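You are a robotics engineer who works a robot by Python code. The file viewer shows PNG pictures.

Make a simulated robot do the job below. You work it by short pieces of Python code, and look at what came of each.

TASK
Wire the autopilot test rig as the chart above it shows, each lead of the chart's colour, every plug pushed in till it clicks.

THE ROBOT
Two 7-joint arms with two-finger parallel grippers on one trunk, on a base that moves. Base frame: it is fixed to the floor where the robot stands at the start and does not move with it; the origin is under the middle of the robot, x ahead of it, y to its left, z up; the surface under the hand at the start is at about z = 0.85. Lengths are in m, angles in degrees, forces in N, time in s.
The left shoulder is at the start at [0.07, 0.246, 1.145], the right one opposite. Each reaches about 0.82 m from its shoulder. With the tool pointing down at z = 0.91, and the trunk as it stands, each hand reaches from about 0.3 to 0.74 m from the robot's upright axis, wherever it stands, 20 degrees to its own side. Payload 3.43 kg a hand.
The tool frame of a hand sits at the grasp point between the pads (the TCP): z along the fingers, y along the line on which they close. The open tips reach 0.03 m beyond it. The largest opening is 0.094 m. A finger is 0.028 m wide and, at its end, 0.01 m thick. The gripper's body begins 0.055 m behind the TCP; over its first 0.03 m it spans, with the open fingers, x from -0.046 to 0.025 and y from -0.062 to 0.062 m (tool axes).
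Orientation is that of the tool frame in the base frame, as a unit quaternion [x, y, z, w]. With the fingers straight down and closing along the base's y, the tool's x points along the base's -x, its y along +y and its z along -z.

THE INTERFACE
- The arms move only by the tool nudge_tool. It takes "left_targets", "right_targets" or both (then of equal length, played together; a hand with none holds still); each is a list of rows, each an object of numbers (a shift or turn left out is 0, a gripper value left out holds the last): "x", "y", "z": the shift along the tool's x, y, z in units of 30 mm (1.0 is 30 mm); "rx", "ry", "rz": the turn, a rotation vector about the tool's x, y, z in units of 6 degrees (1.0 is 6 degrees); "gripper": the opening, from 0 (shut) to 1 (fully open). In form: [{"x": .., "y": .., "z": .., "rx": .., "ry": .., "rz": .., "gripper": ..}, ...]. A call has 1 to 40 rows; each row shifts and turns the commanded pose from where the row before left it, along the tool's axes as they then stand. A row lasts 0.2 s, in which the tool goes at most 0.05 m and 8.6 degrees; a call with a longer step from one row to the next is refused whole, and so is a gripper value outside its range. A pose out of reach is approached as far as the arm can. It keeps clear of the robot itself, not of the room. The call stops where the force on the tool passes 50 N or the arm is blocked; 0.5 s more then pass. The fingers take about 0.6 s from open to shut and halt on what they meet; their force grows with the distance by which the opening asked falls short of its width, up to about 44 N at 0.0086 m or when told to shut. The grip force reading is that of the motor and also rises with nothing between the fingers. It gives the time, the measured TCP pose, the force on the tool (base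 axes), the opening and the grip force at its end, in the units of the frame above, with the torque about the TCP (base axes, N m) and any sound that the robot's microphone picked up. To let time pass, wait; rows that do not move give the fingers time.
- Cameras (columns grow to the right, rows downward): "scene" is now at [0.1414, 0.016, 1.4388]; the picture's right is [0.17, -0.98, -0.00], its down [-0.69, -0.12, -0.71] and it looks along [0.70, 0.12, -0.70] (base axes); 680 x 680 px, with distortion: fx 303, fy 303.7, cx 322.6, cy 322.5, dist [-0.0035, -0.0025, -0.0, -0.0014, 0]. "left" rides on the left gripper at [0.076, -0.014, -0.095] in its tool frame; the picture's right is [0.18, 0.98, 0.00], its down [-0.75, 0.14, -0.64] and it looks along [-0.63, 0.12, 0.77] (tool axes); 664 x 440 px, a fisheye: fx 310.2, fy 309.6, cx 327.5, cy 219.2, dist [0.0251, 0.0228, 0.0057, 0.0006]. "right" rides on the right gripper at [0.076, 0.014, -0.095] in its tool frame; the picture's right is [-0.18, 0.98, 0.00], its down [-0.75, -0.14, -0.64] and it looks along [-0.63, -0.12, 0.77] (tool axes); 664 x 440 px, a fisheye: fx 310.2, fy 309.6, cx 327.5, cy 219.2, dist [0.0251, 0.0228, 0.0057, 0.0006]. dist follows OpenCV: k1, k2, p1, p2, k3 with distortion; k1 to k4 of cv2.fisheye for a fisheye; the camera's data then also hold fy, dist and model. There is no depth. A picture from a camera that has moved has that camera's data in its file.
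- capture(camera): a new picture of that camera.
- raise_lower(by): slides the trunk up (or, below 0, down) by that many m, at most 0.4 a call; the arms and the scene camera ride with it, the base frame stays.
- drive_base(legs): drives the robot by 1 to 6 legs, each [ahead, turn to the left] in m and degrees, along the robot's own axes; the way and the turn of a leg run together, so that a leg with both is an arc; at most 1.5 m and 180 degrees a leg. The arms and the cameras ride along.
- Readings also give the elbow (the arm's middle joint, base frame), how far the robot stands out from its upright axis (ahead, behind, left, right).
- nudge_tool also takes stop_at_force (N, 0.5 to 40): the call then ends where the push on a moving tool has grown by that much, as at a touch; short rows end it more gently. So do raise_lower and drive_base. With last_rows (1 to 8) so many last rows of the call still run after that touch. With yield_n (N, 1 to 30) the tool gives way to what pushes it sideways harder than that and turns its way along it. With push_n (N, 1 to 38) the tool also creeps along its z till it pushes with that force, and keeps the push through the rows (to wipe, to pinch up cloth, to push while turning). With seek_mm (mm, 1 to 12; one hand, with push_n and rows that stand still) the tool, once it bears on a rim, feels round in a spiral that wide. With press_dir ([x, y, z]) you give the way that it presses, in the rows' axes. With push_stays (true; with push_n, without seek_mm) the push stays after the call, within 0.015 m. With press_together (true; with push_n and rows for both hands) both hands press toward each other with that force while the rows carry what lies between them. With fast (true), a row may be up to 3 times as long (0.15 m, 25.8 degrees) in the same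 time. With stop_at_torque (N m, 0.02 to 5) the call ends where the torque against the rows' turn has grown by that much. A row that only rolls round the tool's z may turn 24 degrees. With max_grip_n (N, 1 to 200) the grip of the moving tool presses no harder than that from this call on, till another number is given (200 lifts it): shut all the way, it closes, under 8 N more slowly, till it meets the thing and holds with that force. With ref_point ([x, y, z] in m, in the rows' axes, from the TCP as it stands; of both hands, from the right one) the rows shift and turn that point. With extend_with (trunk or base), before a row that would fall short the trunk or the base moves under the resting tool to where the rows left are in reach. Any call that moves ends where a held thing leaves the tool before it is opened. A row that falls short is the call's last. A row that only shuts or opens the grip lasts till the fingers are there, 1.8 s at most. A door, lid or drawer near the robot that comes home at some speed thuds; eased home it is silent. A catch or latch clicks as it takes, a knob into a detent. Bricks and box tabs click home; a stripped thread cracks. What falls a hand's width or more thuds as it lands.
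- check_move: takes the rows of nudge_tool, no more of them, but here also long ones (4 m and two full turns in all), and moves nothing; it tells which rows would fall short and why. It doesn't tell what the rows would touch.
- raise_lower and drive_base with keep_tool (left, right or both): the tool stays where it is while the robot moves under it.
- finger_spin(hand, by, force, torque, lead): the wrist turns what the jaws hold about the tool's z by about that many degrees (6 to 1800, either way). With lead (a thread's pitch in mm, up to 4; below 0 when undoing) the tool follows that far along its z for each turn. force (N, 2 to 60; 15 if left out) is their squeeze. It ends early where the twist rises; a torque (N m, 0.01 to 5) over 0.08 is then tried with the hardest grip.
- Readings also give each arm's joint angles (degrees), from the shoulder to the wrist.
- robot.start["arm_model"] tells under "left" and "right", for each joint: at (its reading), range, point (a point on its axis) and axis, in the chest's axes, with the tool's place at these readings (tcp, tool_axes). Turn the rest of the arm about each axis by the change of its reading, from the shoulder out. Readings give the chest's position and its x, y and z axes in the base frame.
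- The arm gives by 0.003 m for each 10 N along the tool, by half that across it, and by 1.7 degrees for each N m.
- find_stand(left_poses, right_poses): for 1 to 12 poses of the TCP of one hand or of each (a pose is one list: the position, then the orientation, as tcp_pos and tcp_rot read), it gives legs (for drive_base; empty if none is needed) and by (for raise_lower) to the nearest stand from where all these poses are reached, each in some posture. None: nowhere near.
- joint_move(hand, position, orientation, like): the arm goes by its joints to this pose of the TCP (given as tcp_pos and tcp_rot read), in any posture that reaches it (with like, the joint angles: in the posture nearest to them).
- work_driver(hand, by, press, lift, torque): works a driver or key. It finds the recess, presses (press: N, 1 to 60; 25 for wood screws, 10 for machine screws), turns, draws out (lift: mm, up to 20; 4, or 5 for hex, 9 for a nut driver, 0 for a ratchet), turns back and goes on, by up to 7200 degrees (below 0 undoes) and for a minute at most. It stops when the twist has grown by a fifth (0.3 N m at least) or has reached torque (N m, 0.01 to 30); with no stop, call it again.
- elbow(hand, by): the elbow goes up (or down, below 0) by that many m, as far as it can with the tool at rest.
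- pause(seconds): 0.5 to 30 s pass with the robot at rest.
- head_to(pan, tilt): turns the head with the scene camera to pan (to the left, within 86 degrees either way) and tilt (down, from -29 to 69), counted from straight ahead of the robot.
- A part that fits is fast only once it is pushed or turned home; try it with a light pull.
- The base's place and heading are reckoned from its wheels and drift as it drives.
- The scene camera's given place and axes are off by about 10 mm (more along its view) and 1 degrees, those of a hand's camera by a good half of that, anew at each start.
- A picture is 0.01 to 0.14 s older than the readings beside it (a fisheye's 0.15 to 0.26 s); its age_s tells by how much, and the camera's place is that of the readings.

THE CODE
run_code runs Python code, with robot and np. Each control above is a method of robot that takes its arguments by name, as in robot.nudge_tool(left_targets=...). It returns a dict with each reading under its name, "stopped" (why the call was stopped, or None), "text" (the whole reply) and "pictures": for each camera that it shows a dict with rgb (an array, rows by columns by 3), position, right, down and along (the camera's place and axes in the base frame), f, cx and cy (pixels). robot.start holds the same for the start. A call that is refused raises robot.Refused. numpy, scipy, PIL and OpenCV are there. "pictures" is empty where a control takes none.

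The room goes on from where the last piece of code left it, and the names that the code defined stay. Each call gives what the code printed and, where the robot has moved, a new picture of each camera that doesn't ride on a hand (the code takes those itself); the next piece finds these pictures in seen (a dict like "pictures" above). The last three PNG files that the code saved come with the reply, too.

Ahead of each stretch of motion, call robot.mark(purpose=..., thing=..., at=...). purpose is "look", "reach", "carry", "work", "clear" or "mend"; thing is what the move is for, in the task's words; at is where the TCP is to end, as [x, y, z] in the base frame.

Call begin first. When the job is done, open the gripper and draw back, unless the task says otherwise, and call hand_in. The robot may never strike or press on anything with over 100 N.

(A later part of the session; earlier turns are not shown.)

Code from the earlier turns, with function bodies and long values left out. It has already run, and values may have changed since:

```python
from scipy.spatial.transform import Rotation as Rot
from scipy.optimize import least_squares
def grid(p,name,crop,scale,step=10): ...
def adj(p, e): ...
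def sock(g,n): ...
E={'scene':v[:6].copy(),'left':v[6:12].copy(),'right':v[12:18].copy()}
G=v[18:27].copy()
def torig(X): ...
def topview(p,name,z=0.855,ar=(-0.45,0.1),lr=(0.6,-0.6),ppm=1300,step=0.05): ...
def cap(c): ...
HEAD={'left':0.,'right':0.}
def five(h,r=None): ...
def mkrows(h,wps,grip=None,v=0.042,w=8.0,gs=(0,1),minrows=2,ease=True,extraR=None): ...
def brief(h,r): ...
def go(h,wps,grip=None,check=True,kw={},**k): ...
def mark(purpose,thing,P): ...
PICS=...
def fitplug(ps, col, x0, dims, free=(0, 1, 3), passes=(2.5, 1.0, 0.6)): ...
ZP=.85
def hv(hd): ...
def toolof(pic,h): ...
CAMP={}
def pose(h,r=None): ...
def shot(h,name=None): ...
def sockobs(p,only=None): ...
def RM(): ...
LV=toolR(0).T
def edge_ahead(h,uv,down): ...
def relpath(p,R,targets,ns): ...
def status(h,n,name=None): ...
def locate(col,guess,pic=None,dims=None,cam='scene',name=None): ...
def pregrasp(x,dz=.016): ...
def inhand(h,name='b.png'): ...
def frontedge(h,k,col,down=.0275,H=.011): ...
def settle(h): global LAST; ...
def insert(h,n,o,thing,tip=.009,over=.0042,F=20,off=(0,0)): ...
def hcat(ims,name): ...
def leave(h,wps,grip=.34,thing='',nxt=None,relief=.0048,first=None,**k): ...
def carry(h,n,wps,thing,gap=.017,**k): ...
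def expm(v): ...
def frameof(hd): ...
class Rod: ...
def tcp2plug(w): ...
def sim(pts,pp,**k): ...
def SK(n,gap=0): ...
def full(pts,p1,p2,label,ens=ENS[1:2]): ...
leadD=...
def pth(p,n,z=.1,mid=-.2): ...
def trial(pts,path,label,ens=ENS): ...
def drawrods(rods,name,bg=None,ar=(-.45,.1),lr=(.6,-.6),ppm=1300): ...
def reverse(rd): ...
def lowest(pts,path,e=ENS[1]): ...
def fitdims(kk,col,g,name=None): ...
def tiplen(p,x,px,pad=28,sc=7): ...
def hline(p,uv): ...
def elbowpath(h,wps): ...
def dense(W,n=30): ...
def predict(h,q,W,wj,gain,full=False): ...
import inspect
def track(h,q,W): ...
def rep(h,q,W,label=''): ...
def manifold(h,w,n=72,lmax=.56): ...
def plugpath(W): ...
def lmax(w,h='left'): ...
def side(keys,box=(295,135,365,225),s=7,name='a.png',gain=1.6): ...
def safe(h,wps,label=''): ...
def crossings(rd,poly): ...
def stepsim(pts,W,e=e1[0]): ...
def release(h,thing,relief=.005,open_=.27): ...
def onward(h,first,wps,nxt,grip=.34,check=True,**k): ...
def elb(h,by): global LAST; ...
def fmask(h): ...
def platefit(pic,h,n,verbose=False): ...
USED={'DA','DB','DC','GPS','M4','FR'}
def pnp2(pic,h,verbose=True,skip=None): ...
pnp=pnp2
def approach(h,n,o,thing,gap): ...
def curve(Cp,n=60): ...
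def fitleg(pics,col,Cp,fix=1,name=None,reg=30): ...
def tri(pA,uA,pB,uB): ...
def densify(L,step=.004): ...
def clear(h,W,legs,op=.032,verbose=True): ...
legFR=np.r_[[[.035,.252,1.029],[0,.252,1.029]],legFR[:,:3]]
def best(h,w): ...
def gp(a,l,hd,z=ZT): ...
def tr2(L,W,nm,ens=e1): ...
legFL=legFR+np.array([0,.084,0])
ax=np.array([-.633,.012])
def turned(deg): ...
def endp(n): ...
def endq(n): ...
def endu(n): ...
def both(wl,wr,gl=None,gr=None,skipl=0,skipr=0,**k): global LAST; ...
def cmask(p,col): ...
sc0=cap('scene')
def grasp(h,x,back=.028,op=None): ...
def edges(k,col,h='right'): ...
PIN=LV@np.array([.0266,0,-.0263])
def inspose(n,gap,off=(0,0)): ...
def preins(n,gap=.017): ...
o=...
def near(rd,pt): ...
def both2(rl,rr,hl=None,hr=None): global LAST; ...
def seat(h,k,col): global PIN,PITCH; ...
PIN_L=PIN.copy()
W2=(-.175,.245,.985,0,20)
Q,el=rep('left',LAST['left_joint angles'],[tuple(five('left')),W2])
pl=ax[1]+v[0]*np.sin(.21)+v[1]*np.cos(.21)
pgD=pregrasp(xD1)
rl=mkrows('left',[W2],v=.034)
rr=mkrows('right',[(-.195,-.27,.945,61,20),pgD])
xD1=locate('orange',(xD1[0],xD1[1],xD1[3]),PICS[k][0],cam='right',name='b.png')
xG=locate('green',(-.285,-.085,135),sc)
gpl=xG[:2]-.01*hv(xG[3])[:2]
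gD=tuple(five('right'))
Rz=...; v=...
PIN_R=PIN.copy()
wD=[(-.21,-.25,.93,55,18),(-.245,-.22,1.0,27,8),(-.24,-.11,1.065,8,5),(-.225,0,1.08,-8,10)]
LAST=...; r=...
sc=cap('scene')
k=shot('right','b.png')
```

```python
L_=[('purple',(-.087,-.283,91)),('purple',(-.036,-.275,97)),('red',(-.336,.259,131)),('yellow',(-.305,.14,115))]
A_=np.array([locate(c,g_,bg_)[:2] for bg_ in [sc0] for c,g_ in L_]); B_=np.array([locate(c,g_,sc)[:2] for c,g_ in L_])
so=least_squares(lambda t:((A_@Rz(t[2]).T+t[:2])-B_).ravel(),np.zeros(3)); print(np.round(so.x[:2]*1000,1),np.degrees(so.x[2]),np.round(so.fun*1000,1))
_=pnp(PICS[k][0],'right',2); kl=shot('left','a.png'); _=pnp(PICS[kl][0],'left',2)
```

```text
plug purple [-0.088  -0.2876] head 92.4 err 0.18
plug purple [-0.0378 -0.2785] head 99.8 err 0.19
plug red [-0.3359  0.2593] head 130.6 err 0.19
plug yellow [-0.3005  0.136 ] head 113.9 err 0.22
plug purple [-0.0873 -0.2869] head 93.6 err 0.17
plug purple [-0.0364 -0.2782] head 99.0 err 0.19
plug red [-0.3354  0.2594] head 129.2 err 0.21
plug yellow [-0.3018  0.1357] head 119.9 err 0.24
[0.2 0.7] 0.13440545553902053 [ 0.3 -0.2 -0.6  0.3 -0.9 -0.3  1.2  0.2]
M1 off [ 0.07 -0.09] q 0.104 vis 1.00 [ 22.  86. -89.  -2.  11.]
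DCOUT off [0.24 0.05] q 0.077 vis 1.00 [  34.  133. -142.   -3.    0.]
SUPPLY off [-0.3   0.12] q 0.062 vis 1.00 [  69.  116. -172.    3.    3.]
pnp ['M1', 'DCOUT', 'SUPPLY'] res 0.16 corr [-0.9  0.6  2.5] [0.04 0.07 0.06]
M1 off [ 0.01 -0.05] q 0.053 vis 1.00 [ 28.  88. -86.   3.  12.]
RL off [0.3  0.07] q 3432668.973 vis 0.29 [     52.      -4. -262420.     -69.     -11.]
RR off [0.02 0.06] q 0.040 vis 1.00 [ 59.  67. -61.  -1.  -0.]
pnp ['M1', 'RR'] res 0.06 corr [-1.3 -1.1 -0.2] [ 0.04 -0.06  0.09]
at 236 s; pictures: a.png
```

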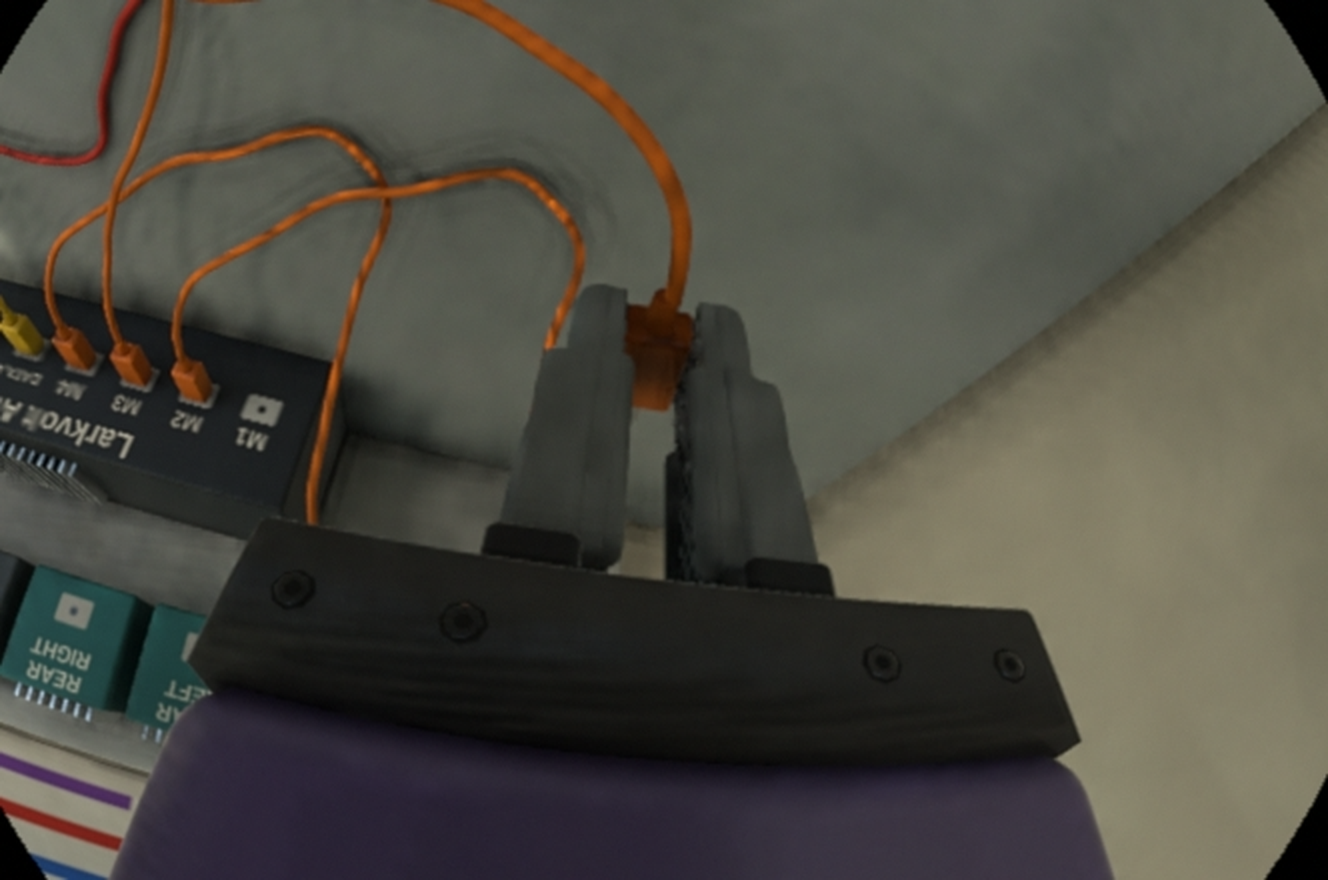

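```python
PIN=PIN_R.copy(); PITCH=0.; f=five('right')
wD2=[(-.145,.14,1.005,1,17),(-.09,.163,.942,0,20)]; W=[tuple(f)]+wD2+[preins('M1',.024),preins('M1',-.008)]
rep('right',LAST['right_joint angles'],W,'as is'); clear('right',W,[legFR],.015)
for m,q,e in manifold('right',f,36):
    if 70<q[0]<130: print(np.round(q).astype(int),np.round(e,3),end=' '); rep('right',q,W)
```

```text
as is margins [41  6 85 33 99 90 61] q6 [-74. -65.] elb l max -0.081 end [ 88 -17  54  38 -62 -68  84] [-0.28 -0.08  1.21]
204f 184f 164f 145f 127f 109f 93f 79f 67f 58b 41b 27b 17b 11b 11b 15b
[124  14  66 111 -51 -79 115] [-0.283 -0.234  1.388]  margins [46  7 81 33 94 85 57] q6 [-79. -69.] elb l max -0.085 end [ 87 -16  59  38 -67 -70  85] [-0.28 -0.08  1.21]
[115  17  73 111 -54 -89 120] [-0.266 -0.246  1.352]  margins [55  9 74 33 86 75 52] q6 [-89. -74.] elb l max -0.090 end [ 83 -14  68  38 -76 -74  87] [-0.28 -0.09  1.19]
[106  19  81 111 -57 -99 125] [-0.253 -0.253  1.313]  margins [64 10 66 33 79 65 47] q6 [-99. -78.] elb l max -0.094 end [ 80 -13  77  38 -85 -78  87] [-0.28 -0.09  1.18]
[  97   20   89  111  -58 -109  130] [-0.246 -0.256  1.272]  margins [73 11 58 33 71 55 42] q6 [-109.  -82.] elb l max -0.097 end [ 76 -12  86  38 -93 -82  87] [-0.28 -0.1   1.17]
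[  88   20   97  111  -59 -120  135] [-0.244 -0.254  1.231]  margins [82 10 50 33 62 44 37] q6 [-120.  -85.] elb l max -0.097 end [  72  -13   96   38 -102  -85   87] [-0.28 -0.1   1.16]
[  79   18  105  111  -58 -132  141] [-0.247 -0.247  1.19 ]  margins [91 10 41 33 54 32 31] q6 [-132.  -89.] elb l max -0.095 end [  68  -13  105   38 -110  -89   86] [-0.29 -0.09  1.14]
[  70   15  112  111  -55 -147  149] [-0.256 -0.235  1.151]  margins [100   8  27  33  44  17  23] q6 [-147.  -91.] elb l max -0.091 end [  64  -15  116   38 -120  -91   84] [-0.3  -0.09  1.13]
at 236 s; pictures: none, as the robot has not moved
```

```python
o=carry('right','M1',wD2,'fourth orange lead, first plug to M1',gap=.022,v=.034); seat('right',o[3],'orange')
```

```text
cam-cmd [-0.2 -1.2 -1.4] [ 0.13  0.18 -0.02] read-cam [1.2 1.1 0.7]
right t=239.0 stop: None | pose [-0.0493  0.1667  0.9194 -0.0168 19.8245] F [-0.6, -0.8, -0.6] w 0.0148 g 43.7 q [ 94 -14  52  51 -63 -66  93] elb [-0.27 -0.09  1.24]
   >> right joints allow a turn about the tool's z of: [80.0, -260.0]
   >> stops so far: 1
no sockets
Traceback (most recent call last):
  File "code164", line 1, in <module>
    o=carry('right','M1',wD2,'fourth orange lead, first plug to M1',gap=.022,v=.034); seat('right',o[3],'orange')
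  File "code57", line 6, in carry
    r=nudge(h,rows); HEAD[h]=0; brief(h,r); o=status(h,n,'a.png'); grid(PICS[o[3]][0],'b.png',(260,130,400,260),7,10); return o
                                                                             ~^^^
TypeError: 'NoneType' object is not subscriptable
at 239 s; pictures: scene, a.png
```

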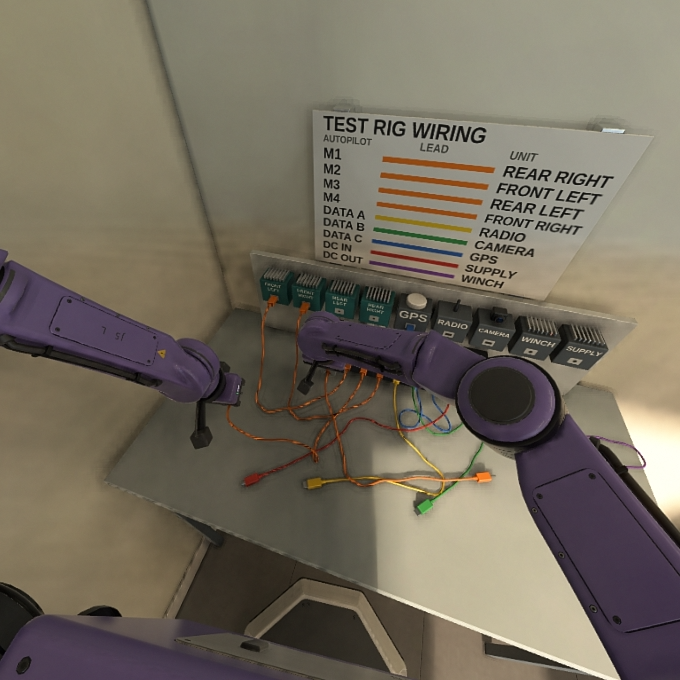

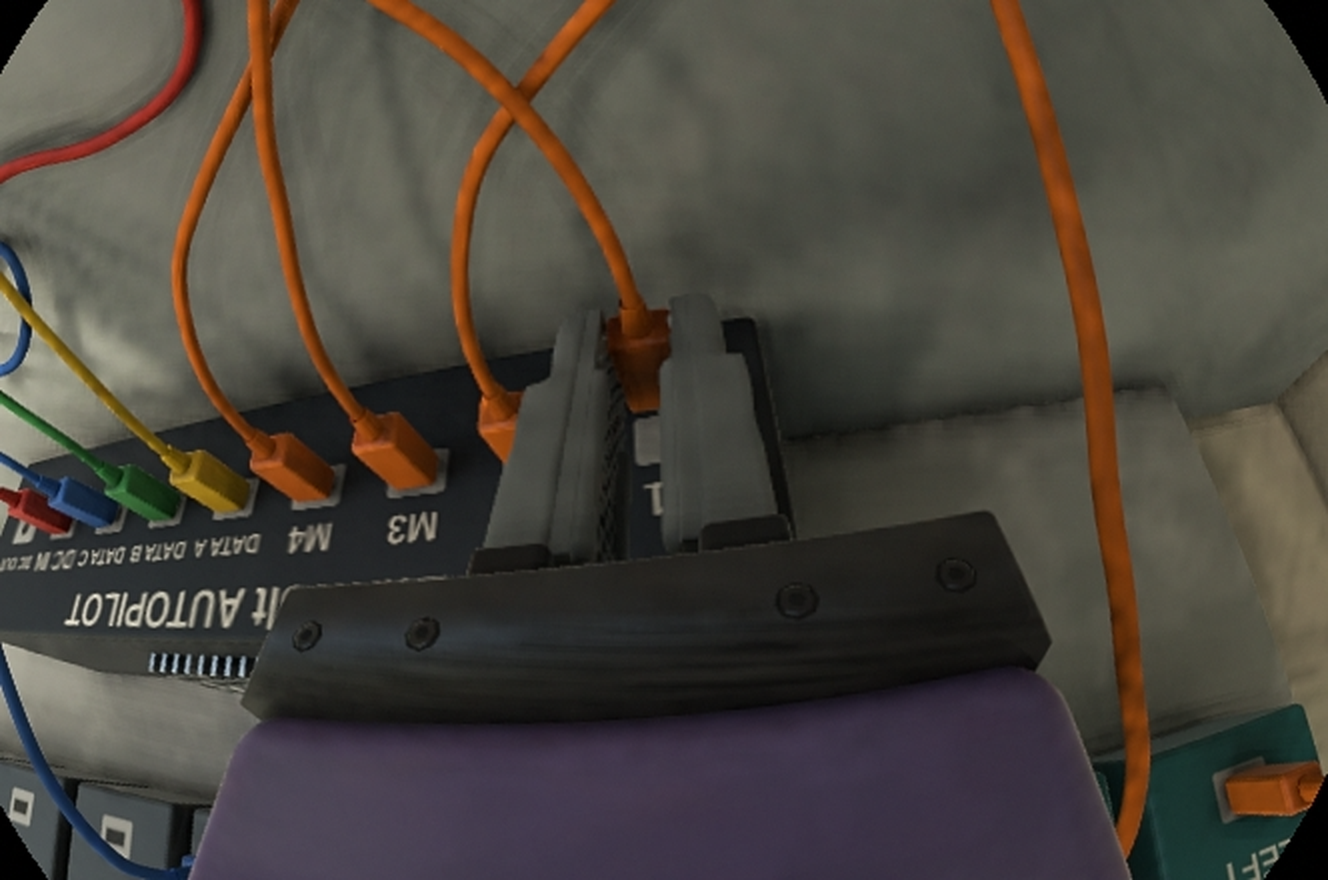

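```python
src=inspect.getsource(platefit).replace('ok.sum()<.25*tot or ok.sum()<120','ok.sum()<.14*tot or ok.sum()<120').replace("return np.c_[np.ones_like(X),P,Hh,P*X*100,P*Y*100]","return np.c_[np.ones_like(X),P,Hh*(Hh.max()>.6),P*(X-X.mean())*100*(len(X)>.5*tot),P*Y*100]")
exec(src)
def plugobs(pc,n,col):
    S=torig(sock(G,n))[0]; x,e=fitplug([pc],col,[S[0],S[1],S[2],0],[.026,.015,.011],free=(1,2),passes=(2.5,1.2,.6)); return np.round((x[1:3]-S[1:3])*1000,2),round(e,2)
settle('right'); k=shot('right'); p,R,pc=pnp(PICS[k][0],'right',2); seat('right',k,'orange'); o=status('right','M1')
for n,c in (('M3','orange'),('M4','orange'),('DA','yellow'),('DB','green')): print(n,plugobs(pc,n,c))
p_,R_,pc_=pnp2(PICS['R74'][0],'right',True,skip=USED-{'M3'})
for n,c in (('M2','orange'),('DA','yellow'),('DB','green')): print(' ref',n,plugobs(pc_,n,c))
grid(PICS[k][0],'b.png',(260,130,400,260),7,10)
```

```text
M1 off [-0.   -0.01] q 0.077 vis 0.22 [20. 62.  0.  0. 16.]
DCOUT off [-0.32  0.16] q 0.182 vis 1.00 [ 47.  96. -98. -15.  72.]
RADIO off [-0.41  0.42] q 0.362 vis 1.00 [ 67.  70. -92.  27. -67.]
pnp ['M1'] res 0.02 corr [ 1.2  0.1 -0. ] [-0.    0.04  0.  ]
front 0.0282 rear 0.0008 len 0.0274 -> pitch 1.7 [ 0.0274  0.     -0.027 ]
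pnp ['M1'] res 0.02 corr [ 1.2  0.1 -0. ] [-0.    0.04  0.  ]
R91 plug front - socket mm [-21.71   0.07  -0.67] tip [ 0.07 -0.7 ] rot [ 0.14  0.19 -0.  ]
M3 (array([-0.9 , -0.55]), 0.23)
M4 (array([-1.8 , -0.69]), 0.24)
DA (array([-2.2 , -0.57]), 0.23)
DB (array([-2.24, -0.57]), 0.14)
pnp ['M1', 'M3', 'CAM', 'WINCH'] res 0.10 corr [0.6 1.2 0.1] [-0.01  0.06  0.01]
 ref M2 (array([ 0.23, -0.24]), 0.24)
 ref DA (array([-0.66, -0.65]), 0.22)
 ref DB (array([-0.94, -0.65]), 0.15)
at 240 s; pictures: scene, b.png
```

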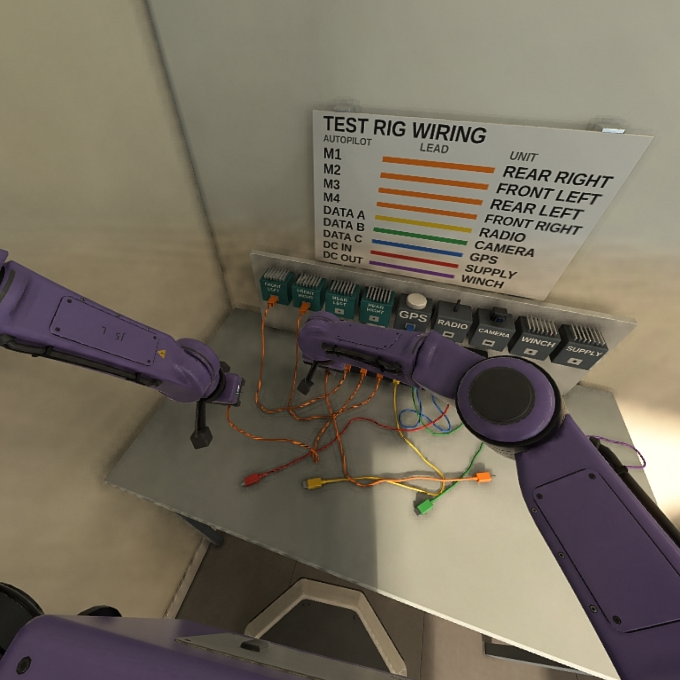

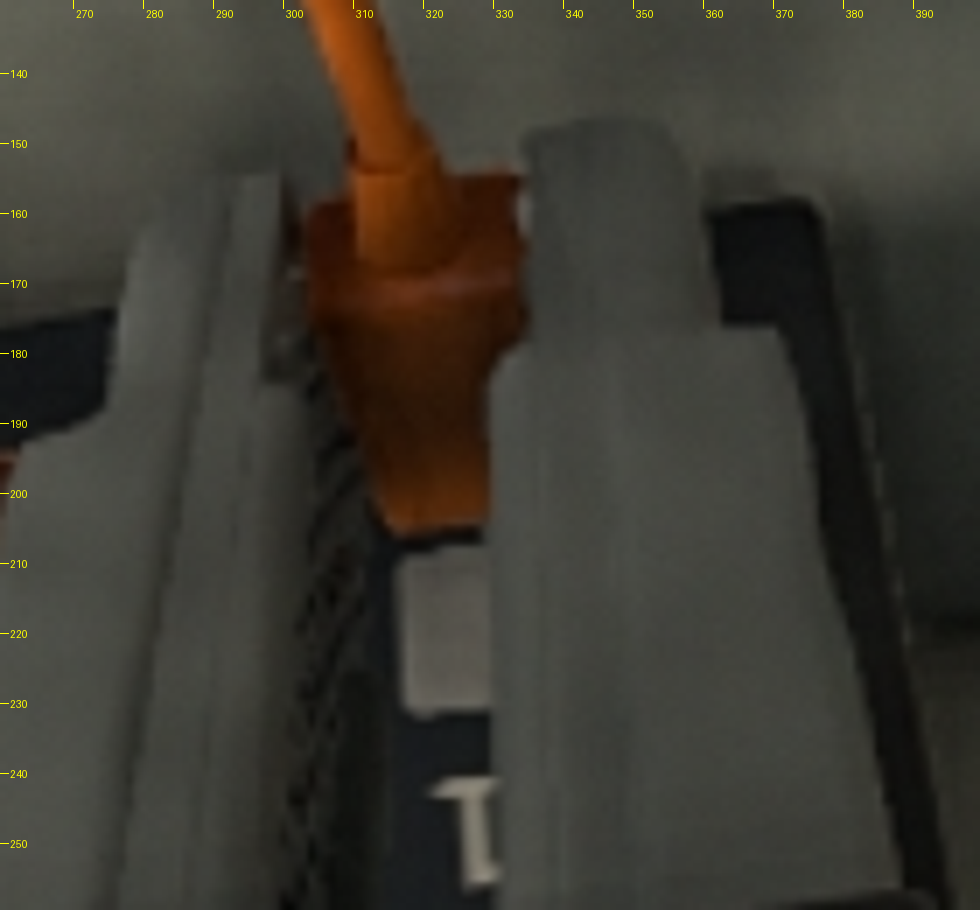

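```python
PITCH=.5; PIN=LV@np.array([.0277,0,-.0276])
o=status('right','M1'); o=approach('right','M1',o,'orange plug into M1',.0175)
if max(abs(o[2][1]),abs(o[2][2]))<.0012:
    o=insert('right','M1',o,'orange plug into M1',tip=.013,over=.0068,F=22)
```

```text
pnp ['M1'] res 0.02 corr [ 1.2  0.1 -0. ] [-0.    0.04  0.  ]
R92 plug front - socket mm [-21.43   0.07  -1.24] tip [ 0.07 -1.27] rot [ 0.14  0.19 -0.  ]
   cam-cmd [-0.3  0.8  0.6] [ 0.13 -0.25 -0.08] read-cam [ 1.7  0.4 -0.4]
right t=240.8 stop: None | pose [-0.0456  0.1675  0.9212 -0.1126 19.7435] F [-0.3, -0.2, 0.2] w 0.0148 g 43.9 q [ 94 -14  52  50 -63 -66  92] elb [-0.27 -0.09  1.23]
   >> right joints allow a turn about the tool's z of: [80.0, -260.0]
   >> stops so far: 1
pnp ['M1'] res 0.01 corr [-0.4  0.2  0. ] [-0.01 -0.01 -0.  ]
R93 plug front - socket mm [-17.93  -0.97   0.7 ] tip [-0.99  0.66] rot [ 0.11  0.25 -0.13]
   cam-cmd [-5.8  0.2  1. ] [-0.27  0.96 -0.14] read-cam [-0.3 -0.4  0.6]
right t=244.4 stop: None | pose [-0.0265  0.1687  0.9217 -0.1279 18.5389] F [-13.5, -8.1, -1.4] w 0.0148 g 43.8 q [ 88 -18  53  37 -59 -69  84] elb [-0.28 -0.08  1.21]
   >> right joints allow a turn about the tool's z of: [90.0, -250.0]
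   >> heard: snap
   >> stops so far: 1
no sockets
Traceback (most recent call last):
  File "code166", line 4, in <module>
    o=insert('right','M1',o,'orange plug into M1',tip=.013,over=.0068,F=22)
  File "code53", line 9, in insert
    r=nudge(h,rows,stop_at_force=F); brief(h,r); o=status(h,n); grid(PICS[o[3]][0],'b.png',(260,130,400,260),7,10); return o
                                                                          ~^^^
TypeError: 'NoneType' object is not subscriptable
at 244 s; pictures: scene
```

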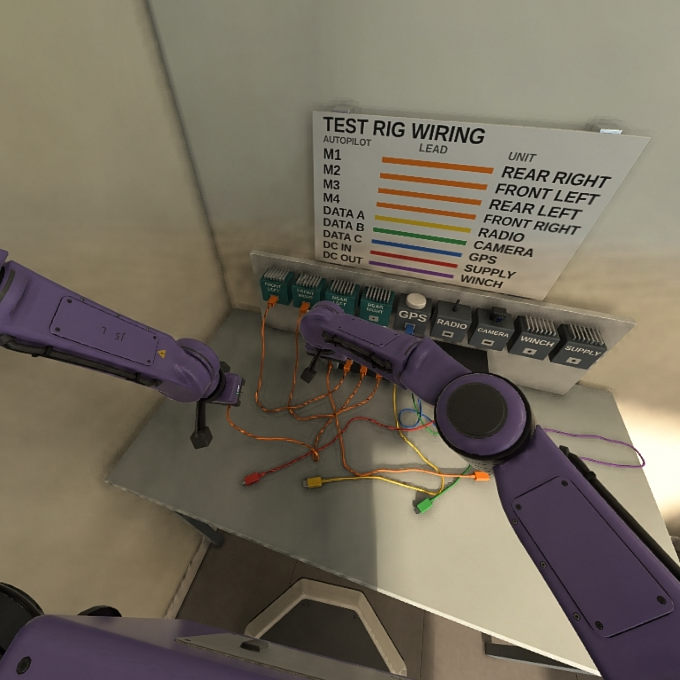

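```python
USED.add('M1'); PITCH=0.
def status(h,n,name=None):
    k=shot(h,name); o=pnp(PICS[k][0],h)
    if o is None: p,R=pose(h)
    else: p,R,pc=o
    d=torig(p+R@PIN)[0]-torig(sock(G,n))[0]
    print(k,'plug front - socket mm',np.round(d*1000,2),'rot',np.round(np.degrees(Rot.from_matrix(RM()@R@LV).as_rotvec()),2),'' if o is not None else '(by pose only)'); return p,R,d,k
o=status('right','M1'); grid(PICS[o[3]][0],'c.png',(260,130,400,260),7,10)
sc=cap('scene'); topview(adj(sc,E['scene']),'a.png',ZP,(-.42,.05),(.4,-.35),2000)
xD2=locate('orange',(-.185,-.195,-78),sc,name='b.png'); gD2=gp(xD2[0],xD2[1],xD2[3])
print('left',best('left',gD2))
for m,q,e in manifold('right',gD2,48):
    if 20<q[0]<170: print('  ',int(m),np.round(q).astype(int),np.round(e,3))
```

```text
no sockets
R95 plug front - socket mm [0.45 0.54 0.37] rot [-0.26  1.46 -0.13] (by pose only)
plug orange [-0.176  -0.2171] head -75.1 err 0.19
left (2, [65, -20, 87, 53, -90, -72, 12], [-0.35, 0.17, 1.13])
   5 [127 -17   0 114 -31 -19 135] [-0.309 -0.107  1.378]
   12 [126 -11   3 114 -47 -24 150] [-0.299 -0.137  1.382]
   12 [126  -4   7 114 -57 -30 159] [-0.29  -0.167  1.383]
   6 [125   2  10 114 -64 -36 165] [-0.283 -0.198  1.379]
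   2 [124   9  14 114 -69 -43 170] [-0.278 -0.229  1.372]
at 244 s; pictures: c.png, a.png, b.png
```

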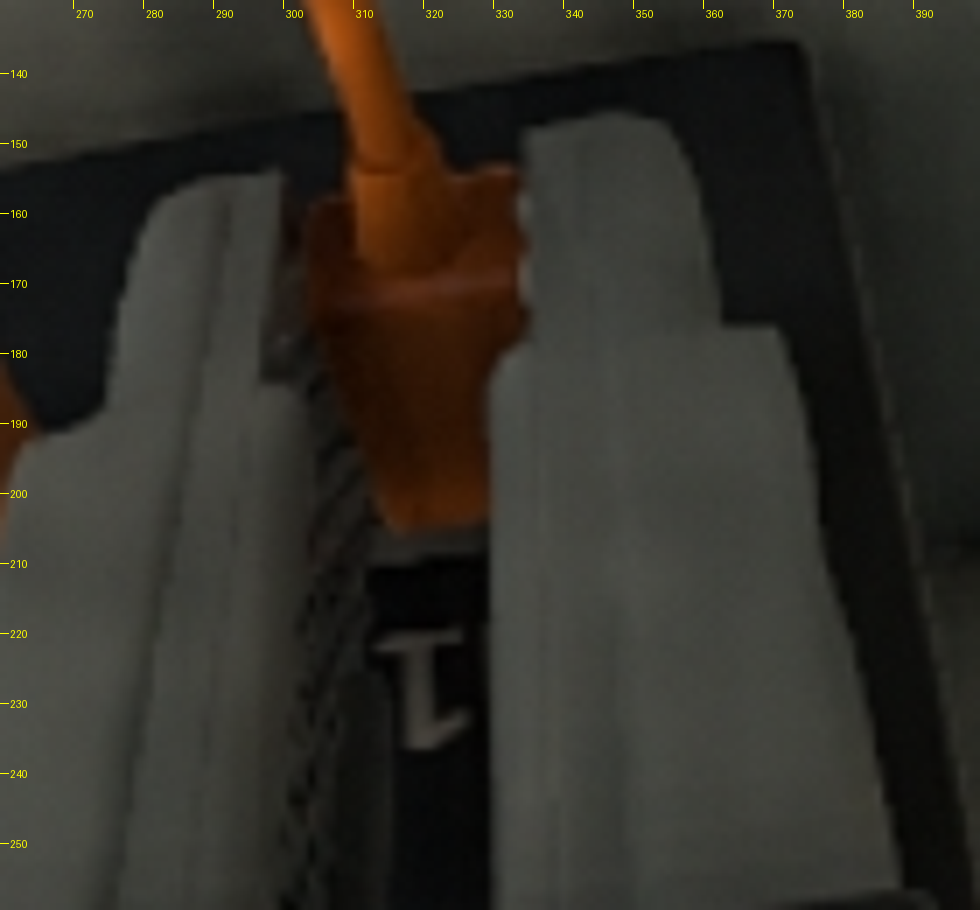

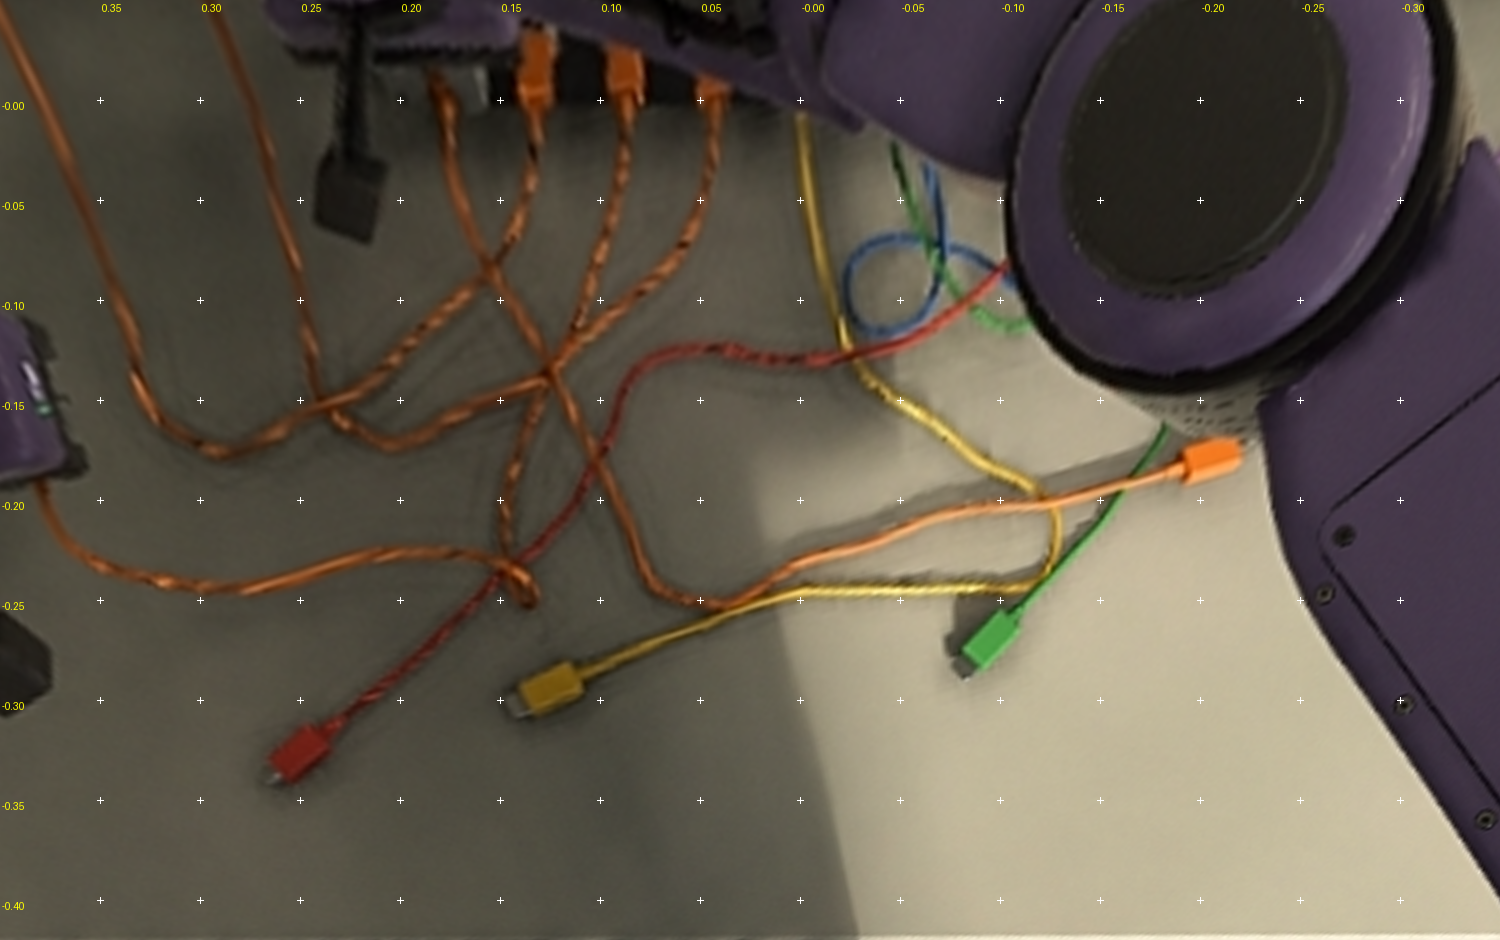

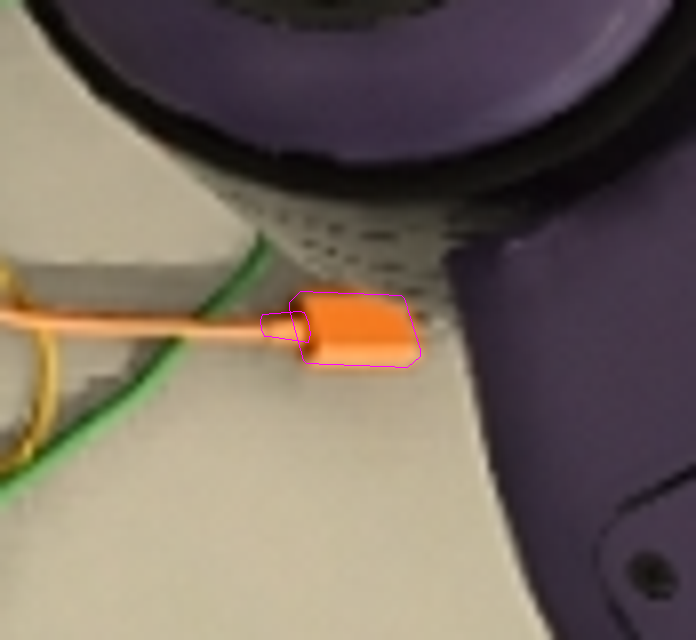

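```python
PIN=PIN_L.copy(); fl=five('left'); fr=five('right'); pgD2=pregrasp(xD2)
wl=[(-.19,.25,1.045,5,20),(-.105,.175,1.065,0,20)]; tRL=preins('RL',.022)
Q,el=rep('left',LAST['left_joint angles'],[tuple(fl)]+wl+[tRL,preins('RL',-.008)],'L all'); print(np.round(Q[::3]).astype(int))
Q,el=rep('left',LAST['left_joint angles'],[tuple(fl)]+wl,'L 1'); print(lmax(wl[-1]),lmax(tRL))
firstR=(fr[0]-.022,fr[1]-.002,fr[2]+.036,0,19)
for mid in [(-.16,-.10,1.0,-15,20),(-.17,-.16,.98,-20,20)]:
    Q,el=rep('right',LAST['right_joint angles'],[tuple(fr),firstR,(-.13,.10,1.02,0,20),mid],'R back'); clear('right',[tuple(fr),firstR,(-.13,.10,1.02,0,20),mid],[legFR],.03)
    for m,q,e in manifold('right',mid,48):
        if 110<q[0]<170 and e[2]>1.35: print('   ',np.round(q).astype(int),np.round(e,3),end=' '); rep('right',q,[mid,(-.182,-.185,.925,-62,20),pgD2,gD2])
```

```text
L all margins [ 18  30 104  13  69 105  77] q6 [-59. -27.] elb l max 0.413 end [116   7  43  66 -42 -59  54] [-0.33  0.31  1.35]
[[149  27   6 131 -95 -27  95]
 [152  23  14 130 -76 -30  83]
 [149  22  23 124 -65 -36  78]
 [143  18  31 114 -57 -42  73]
 [136  14  36 102 -51 -47  68]
 [126  11  39  86 -47 -52  62]
 [116   7  43  66 -42 -59  54]]
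L 1 margins [ 18  37 111  13  69 118  77] q6 [-46. -27.] elb l max 0.413 end [136  14  36 103 -52 -46  69] [-0.39  0.35  1.43]
0.445 0.389
R back margins [37  5 93 20 85 95 49] q6 [-69. -58.] elb l max -0.080 end [133  28  34 124 -79 -58 123] [-0.31 -0.32  1.4 ]
13b 14b 21b 31b 47b 62f 76f 92f 107f 121f 136f 152f 169f 187f 206f 224b 242b 260b 278b 296b
    [130  32  37 124 -80 -63 124] [-0.31  -0.333  1.385]  margins [ 39  49 110  18  82 100  -5] q6 [-64. -62.] elb l max -0.307 end [117  26  25 114 -77 -62 177] [-0.27 -0.31  1.34]
    [125  37  43 124 -81 -70 126] [-0.306 -0.354  1.358]  margins [ 44  56 104  18  81  91  -6] q6 [-73. -70.] elb l max -0.336 end [113  33  31 114 -79 -70 178] [-0.28 -0.34  1.31]
    [152 -19  11 124  -7 -11  55] [-0.398 -0.104  1.464]  margins [ 18  -8 136  18 143 146  81] q6 [-18. -10.] elb l max -0.052 end [126 -31  -7 114  21 -17  91] [-0.33 -0.05  1.36]
    [151 -13  13 124 -39 -15  85] [-0.384 -0.134  1.469]  margins [ 19   0 134  18 125 146  54] q6 [-18. -11.] elb l max -0.083 end [126 -23  -3 114 -11 -16 118] [-0.32 -0.08  1.37]
    [149  -6  16 124 -56 -20 101] [-0.37  -0.165  1.469]  margins [ 21   6 131  18 108 143  36] q6 [-21. -15.] elb l max -0.107 end [127 -17   0 114 -31 -19 136] [-0.31 -0.11  1.38]
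    [147   1  18 124 -65 -27 110] [-0.357 -0.196  1.465]  margins [ 23  11 129  18  99 137  24] q6 [-27. -20.] elb l max -0.133 end [126 -12   3 114 -45 -23 148] [-0.3  -0.13  1.38]
    [145   7  21 124 -71 -34 115] [-0.345 -0.226  1.457]  margins [ 25  18 126  18  92 130  13] q6 [-34. -29.] elb l max -0.165 end [126  -5   6 114 -56 -29 159] [-0.29 -0.16  1.38]
    [142  14  24 124 -74 -41 118] [-0.334 -0.256  1.444]  margins [ 28  26 123  18  88 123   6] q6 [-41. -37.] elb l max -0.202 end [125   3  10 114 -65 -37 166] [-0.28 -0.2   1.38]
    [139  20  28 124 -77 -48 121] [-0.325 -0.284  1.428]  margins [ 31  34 119  18  85 116   1] q6 [-48. -45.] elb l max -0.239 end [123  11  15 114 -70 -45 171] [-0.28 -0.24  1.37]
    [135  26  32 124 -79 -56 123] [-0.317 -0.31   1.408]  margins [ 35  42 115  18  83 108  -2] q6 [-56. -53.] elb l max -0.275 end [121  19  20 114 -74 -53 174] [-0.27 -0.27  1.35]
R back margins [34  5 93 15 76 95 45] q6 [-69. -57.] elb l max -0.080 end [136  36  25 129 -88 -57 127] [-0.33 -0.36  1.39]
13b 14b 22b 31b 48b 62f 77f 93f 109f 123f 137f 153f 169f 186f 204f 222b 239b 256b 273b 290b 308b 326b 345b
    [134  38  27 129 -88 -60 127] [-0.329 -0.367  1.383]  margins [ 36  48 120  15  76 102  -4] q6 [-62. -60.] elb l max -0.301 end [118  25  24 114 -77 -60 176] [-0.27 -0.3   1.34]
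    [130  44  32 129 -88 -67 127] [-0.33  -0.39   1.357]  margins [ 40  54 115  15  76  94  -6] q6 [-70. -67.] elb l max -0.327 end [115  31  29 114 -79 -67 178] [-0.28 -0.33  1.32]
    [149 -17   3 129  -4  -4  47] [-0.38  -0.118  1.459]  margins [ 21  -9 139  15 137 145  86] q6 [-19.  -4.] elb l max -0.046 end [125 -32  -8 114  27 -17  86] [-0.34 -0.05  1.36]
    [148 -10   5 129 -65  -8 106] [-0.369 -0.15   1.464]  margins [ 22   7 142  15  98 142  34] q6 [-22.  -8.] elb l max -0.112 end [127 -16   0 114 -34 -20 138] [-0.31 -0.11  1.38]
    [148  -3   8 129 -77 -16 118] [-0.36  -0.184  1.465]  margins [ 22  12 139  15  87 138  22] q6 [-26. -15.] elb l max -0.137 end [126 -11   3 114 -47 -24 150] [-0.3  -0.14  1.38]
    [146   4  10 129 -81 -23 122] [-0.351 -0.217  1.462]  margins [ 24  17 137  15  82 134  15] q6 [-30. -23.] elb l max -0.159 end [126  -6   6 114 -55 -28 157] [-0.29 -0.16  1.38]
    [145  11  13 129 -84 -30 124] [-0.344 -0.25   1.454]  margins [ 25  23 134  15  80 129   9] q6 [-35. -30.] elb l max -0.185 end [125   0   8 114 -61 -33 163] [-0.29 -0.18  1.38]
    [143  18  16 129 -85 -37 125] [-0.338 -0.282  1.442]  margins [ 27  29 131  15  79 123   4] q6 [-41. -37.] elb l max -0.214 end [124   6  12 114 -67 -39 168] [-0.28 -0.21  1.38]
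    [141  25  19 129 -86 -45 126] [-0.334 -0.313  1.426]  margins [ 29  35 128  15  78 116   1] q6 [-48. -45.] elb l max -0.244 end [123  12  15 114 -71 -46 171] [-0.28 -0.24  1.37]
    [138  32  23 129 -87 -52 126] [-0.331 -0.341  1.407]  margins [ 32  42 125  15  77 109  -2] q6 [-55. -52.] elb l max -0.274 end [121  19  20 114 -74 -53 174] [-0.27 -0.27  1.35]
at 244 s; pictures: none, as the robot has not moved
```

```python
first=release('right','orange plug in M1',relief=.0055)
midR=(-.16,-.10,1.0,-15,20)
rr=mkrows('right',[(first[0],first[1]-.002,first[2],first[3],first[4]),(-.13,.10,1.02,0,20),midR])
for w in rr[3:]: w['gripper']=.30
rl=[{'x':0.}]*8+mkrows('left',wl+[tRL],v=.036)+[{'x':0.}]; print(len(rl),len(rr))
mark('carry','orange lead from M3, second plug to REAR LEFT',preins('RL',0))
r=both2(rl,rr,0,midR[3])
o=status('left','RL','a.png'); seat('left',o[3],'orange'); grid(PICS[o[3]][0],'b.png',(260,130,400,260),7,10)
```

```text
cam-cmd [ 5.1  0.2 -0.2] [ 0.2  -0.58  0.44] read-cam [ 0.5 -0.2  0.3]
20 11
left t=249.8 stop: None | pose [-0.0134  0.1678  1.0547  0.2152 19.929 ] F [-0.2, -0.7, -0.6] w 0.0146 g 44.2 q [122   9  40  77 -44 -54  58] elb [-0.34  0.32  1.37]
   >> left joints allow a turn about the tool's z of: [240.0, -150.0]
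   >> right joints allow a turn about the tool's z of: [50.0, -300.0]
   >> stops so far: 1
right t=249.8 stop: None | pose [ -0.1603  -0.0993   0.999  -14.883   20.5442] F [-0.1, -0.7, 0.0] w 0.0286 g 0.1 q [132  29  35 125 -81 -60 125] elb [-0.31 -0.32  1.4 ]
   >> left joints allow a turn about the tool's z of: [240.0, -150.0]
   >> right joints allow a turn about the tool's z of: [50.0, -300.0]
   >> stops so far: 1
pnp ['RL', 'RR'] res 0.04 corr [-0.8 -0.5 -1.2] [ 0.02 -0.04 -0.03]
L96 plug front - socket mm [-20.74  -1.36  -2.05] rot [-0.15  0.08  0.2 ] 
front 0.0292 rear 0.0022 len 0.0271 -> pitch 0.0 [ 0.0296  0.     -0.0278]
at 250 s; pictures: scene, a.png, b.png
```

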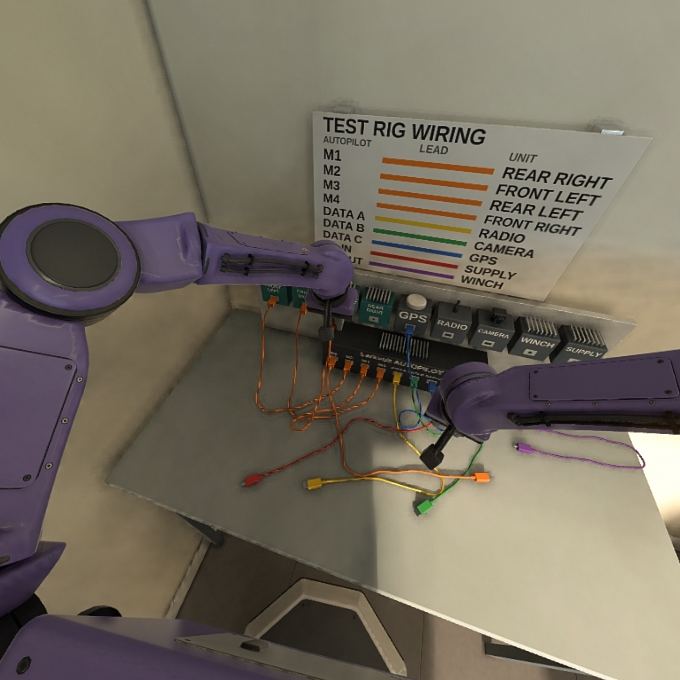

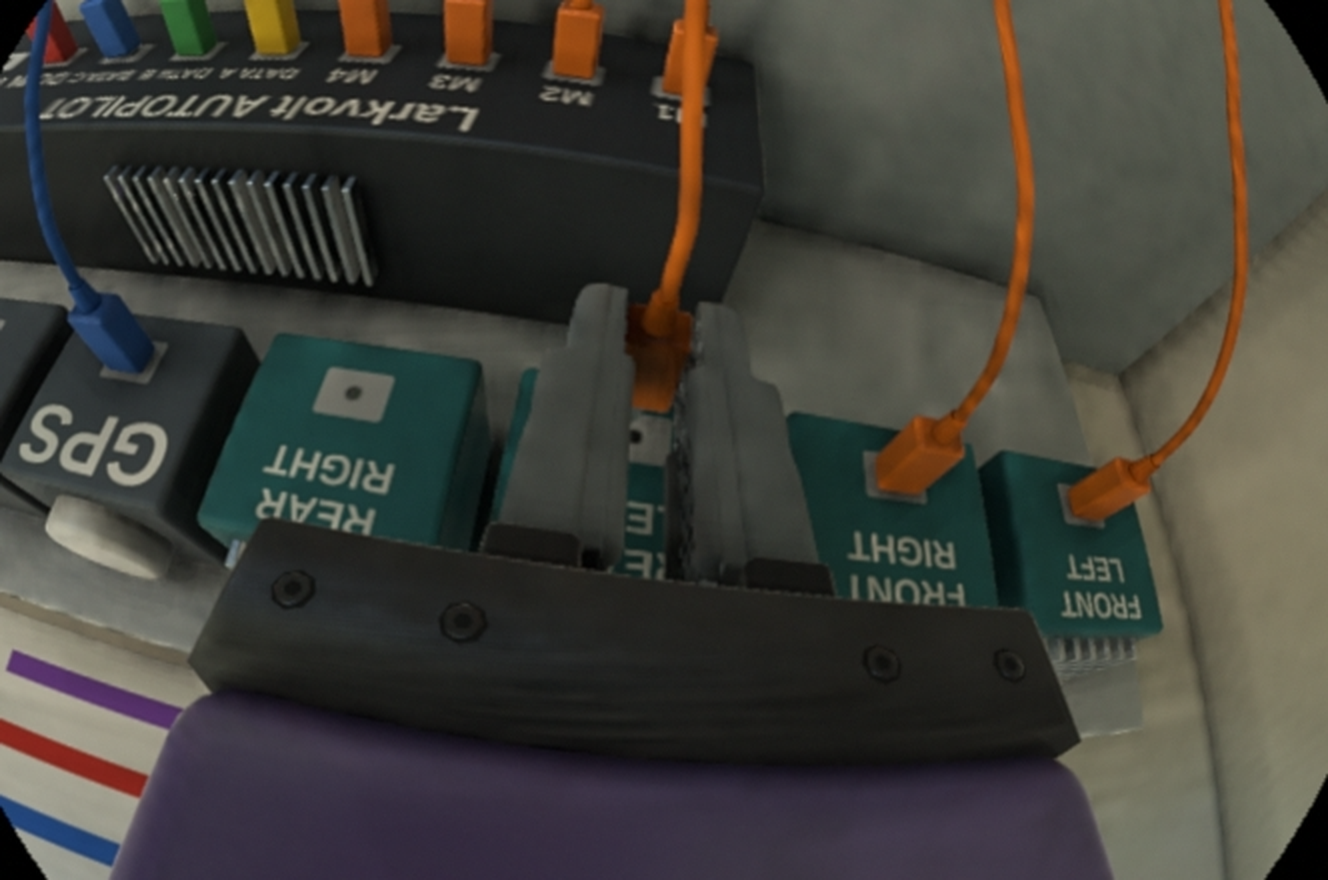

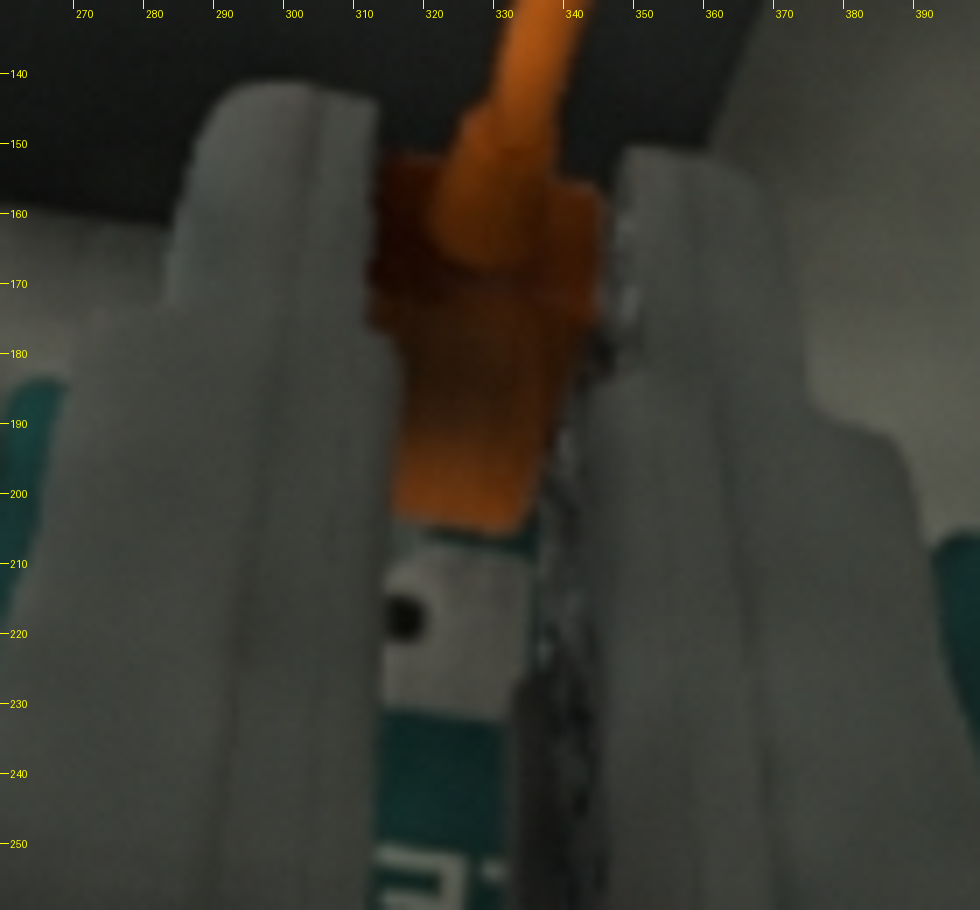

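```python
PITCH=.6; PIN=LV@np.array([.0291,0,-.0275])
o=approach('left','RL',o,'orange plug into REAR LEFT',.0175)
if max(abs(o[2][1]),abs(o[2][2]))<.0012:
    o=insert('left','RL',o,'orange plug into REAR LEFT',tip=.013,over=.0070,F=22)
```

```text
cam-cmd [-1.3 -0.2  1.9] [ 0.32 -0.33 -0.22] read-cam [ 0.7  1.4 -1.4]
left t=251.3 stop: None | pose [-0.0112  0.169   1.0586 -0.196  19.7437] F [0.5, -0.1, 0.6] w 0.0146 g 43.6 q [122   9  40  76 -44 -55  57] elb [-0.34  0.32  1.37]
   >> left joints allow a turn about the tool's z of: [240.0, -150.0]
   >> stops so far: 1
pnp ['RR'] res 0.01 corr [-0.  -0.9 -0.1] [ 0.03 -0.    0.01]
L97 plug front - socket mm [-18.02   0.81   1.13] rot [ 0.37  0.28 -0.21] 
   cam-cmd [-8.   1.6  0.7] [-0.13  0.81  0.17] read-cam [ 0.9 -0.3 -0.8]
left t=255.1 stop: None | pose [ 0.006   0.1699  1.0583  0.1824 18.618 ] F [-14.0, -1.6, -1.0] w 0.0146 g 44.0 q [117   7  43  67 -41 -60  54] elb [-0.33  0.32  1.35]
   >> left joints allow a turn about the tool's z of: [240.0, -150.0]
   >> heard: snap
   >> stops so far: 1
pnp ['RR'] res 0.01 corr [-0.6 -0.4 -0.4] [ 0.01 -0.02  0.  ]
L98 plug front - socket mm [-1.27  1.01  1.  ] rot [-0.15  1.39  0.16]
at 255 s; pictures: scene, b.png
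```

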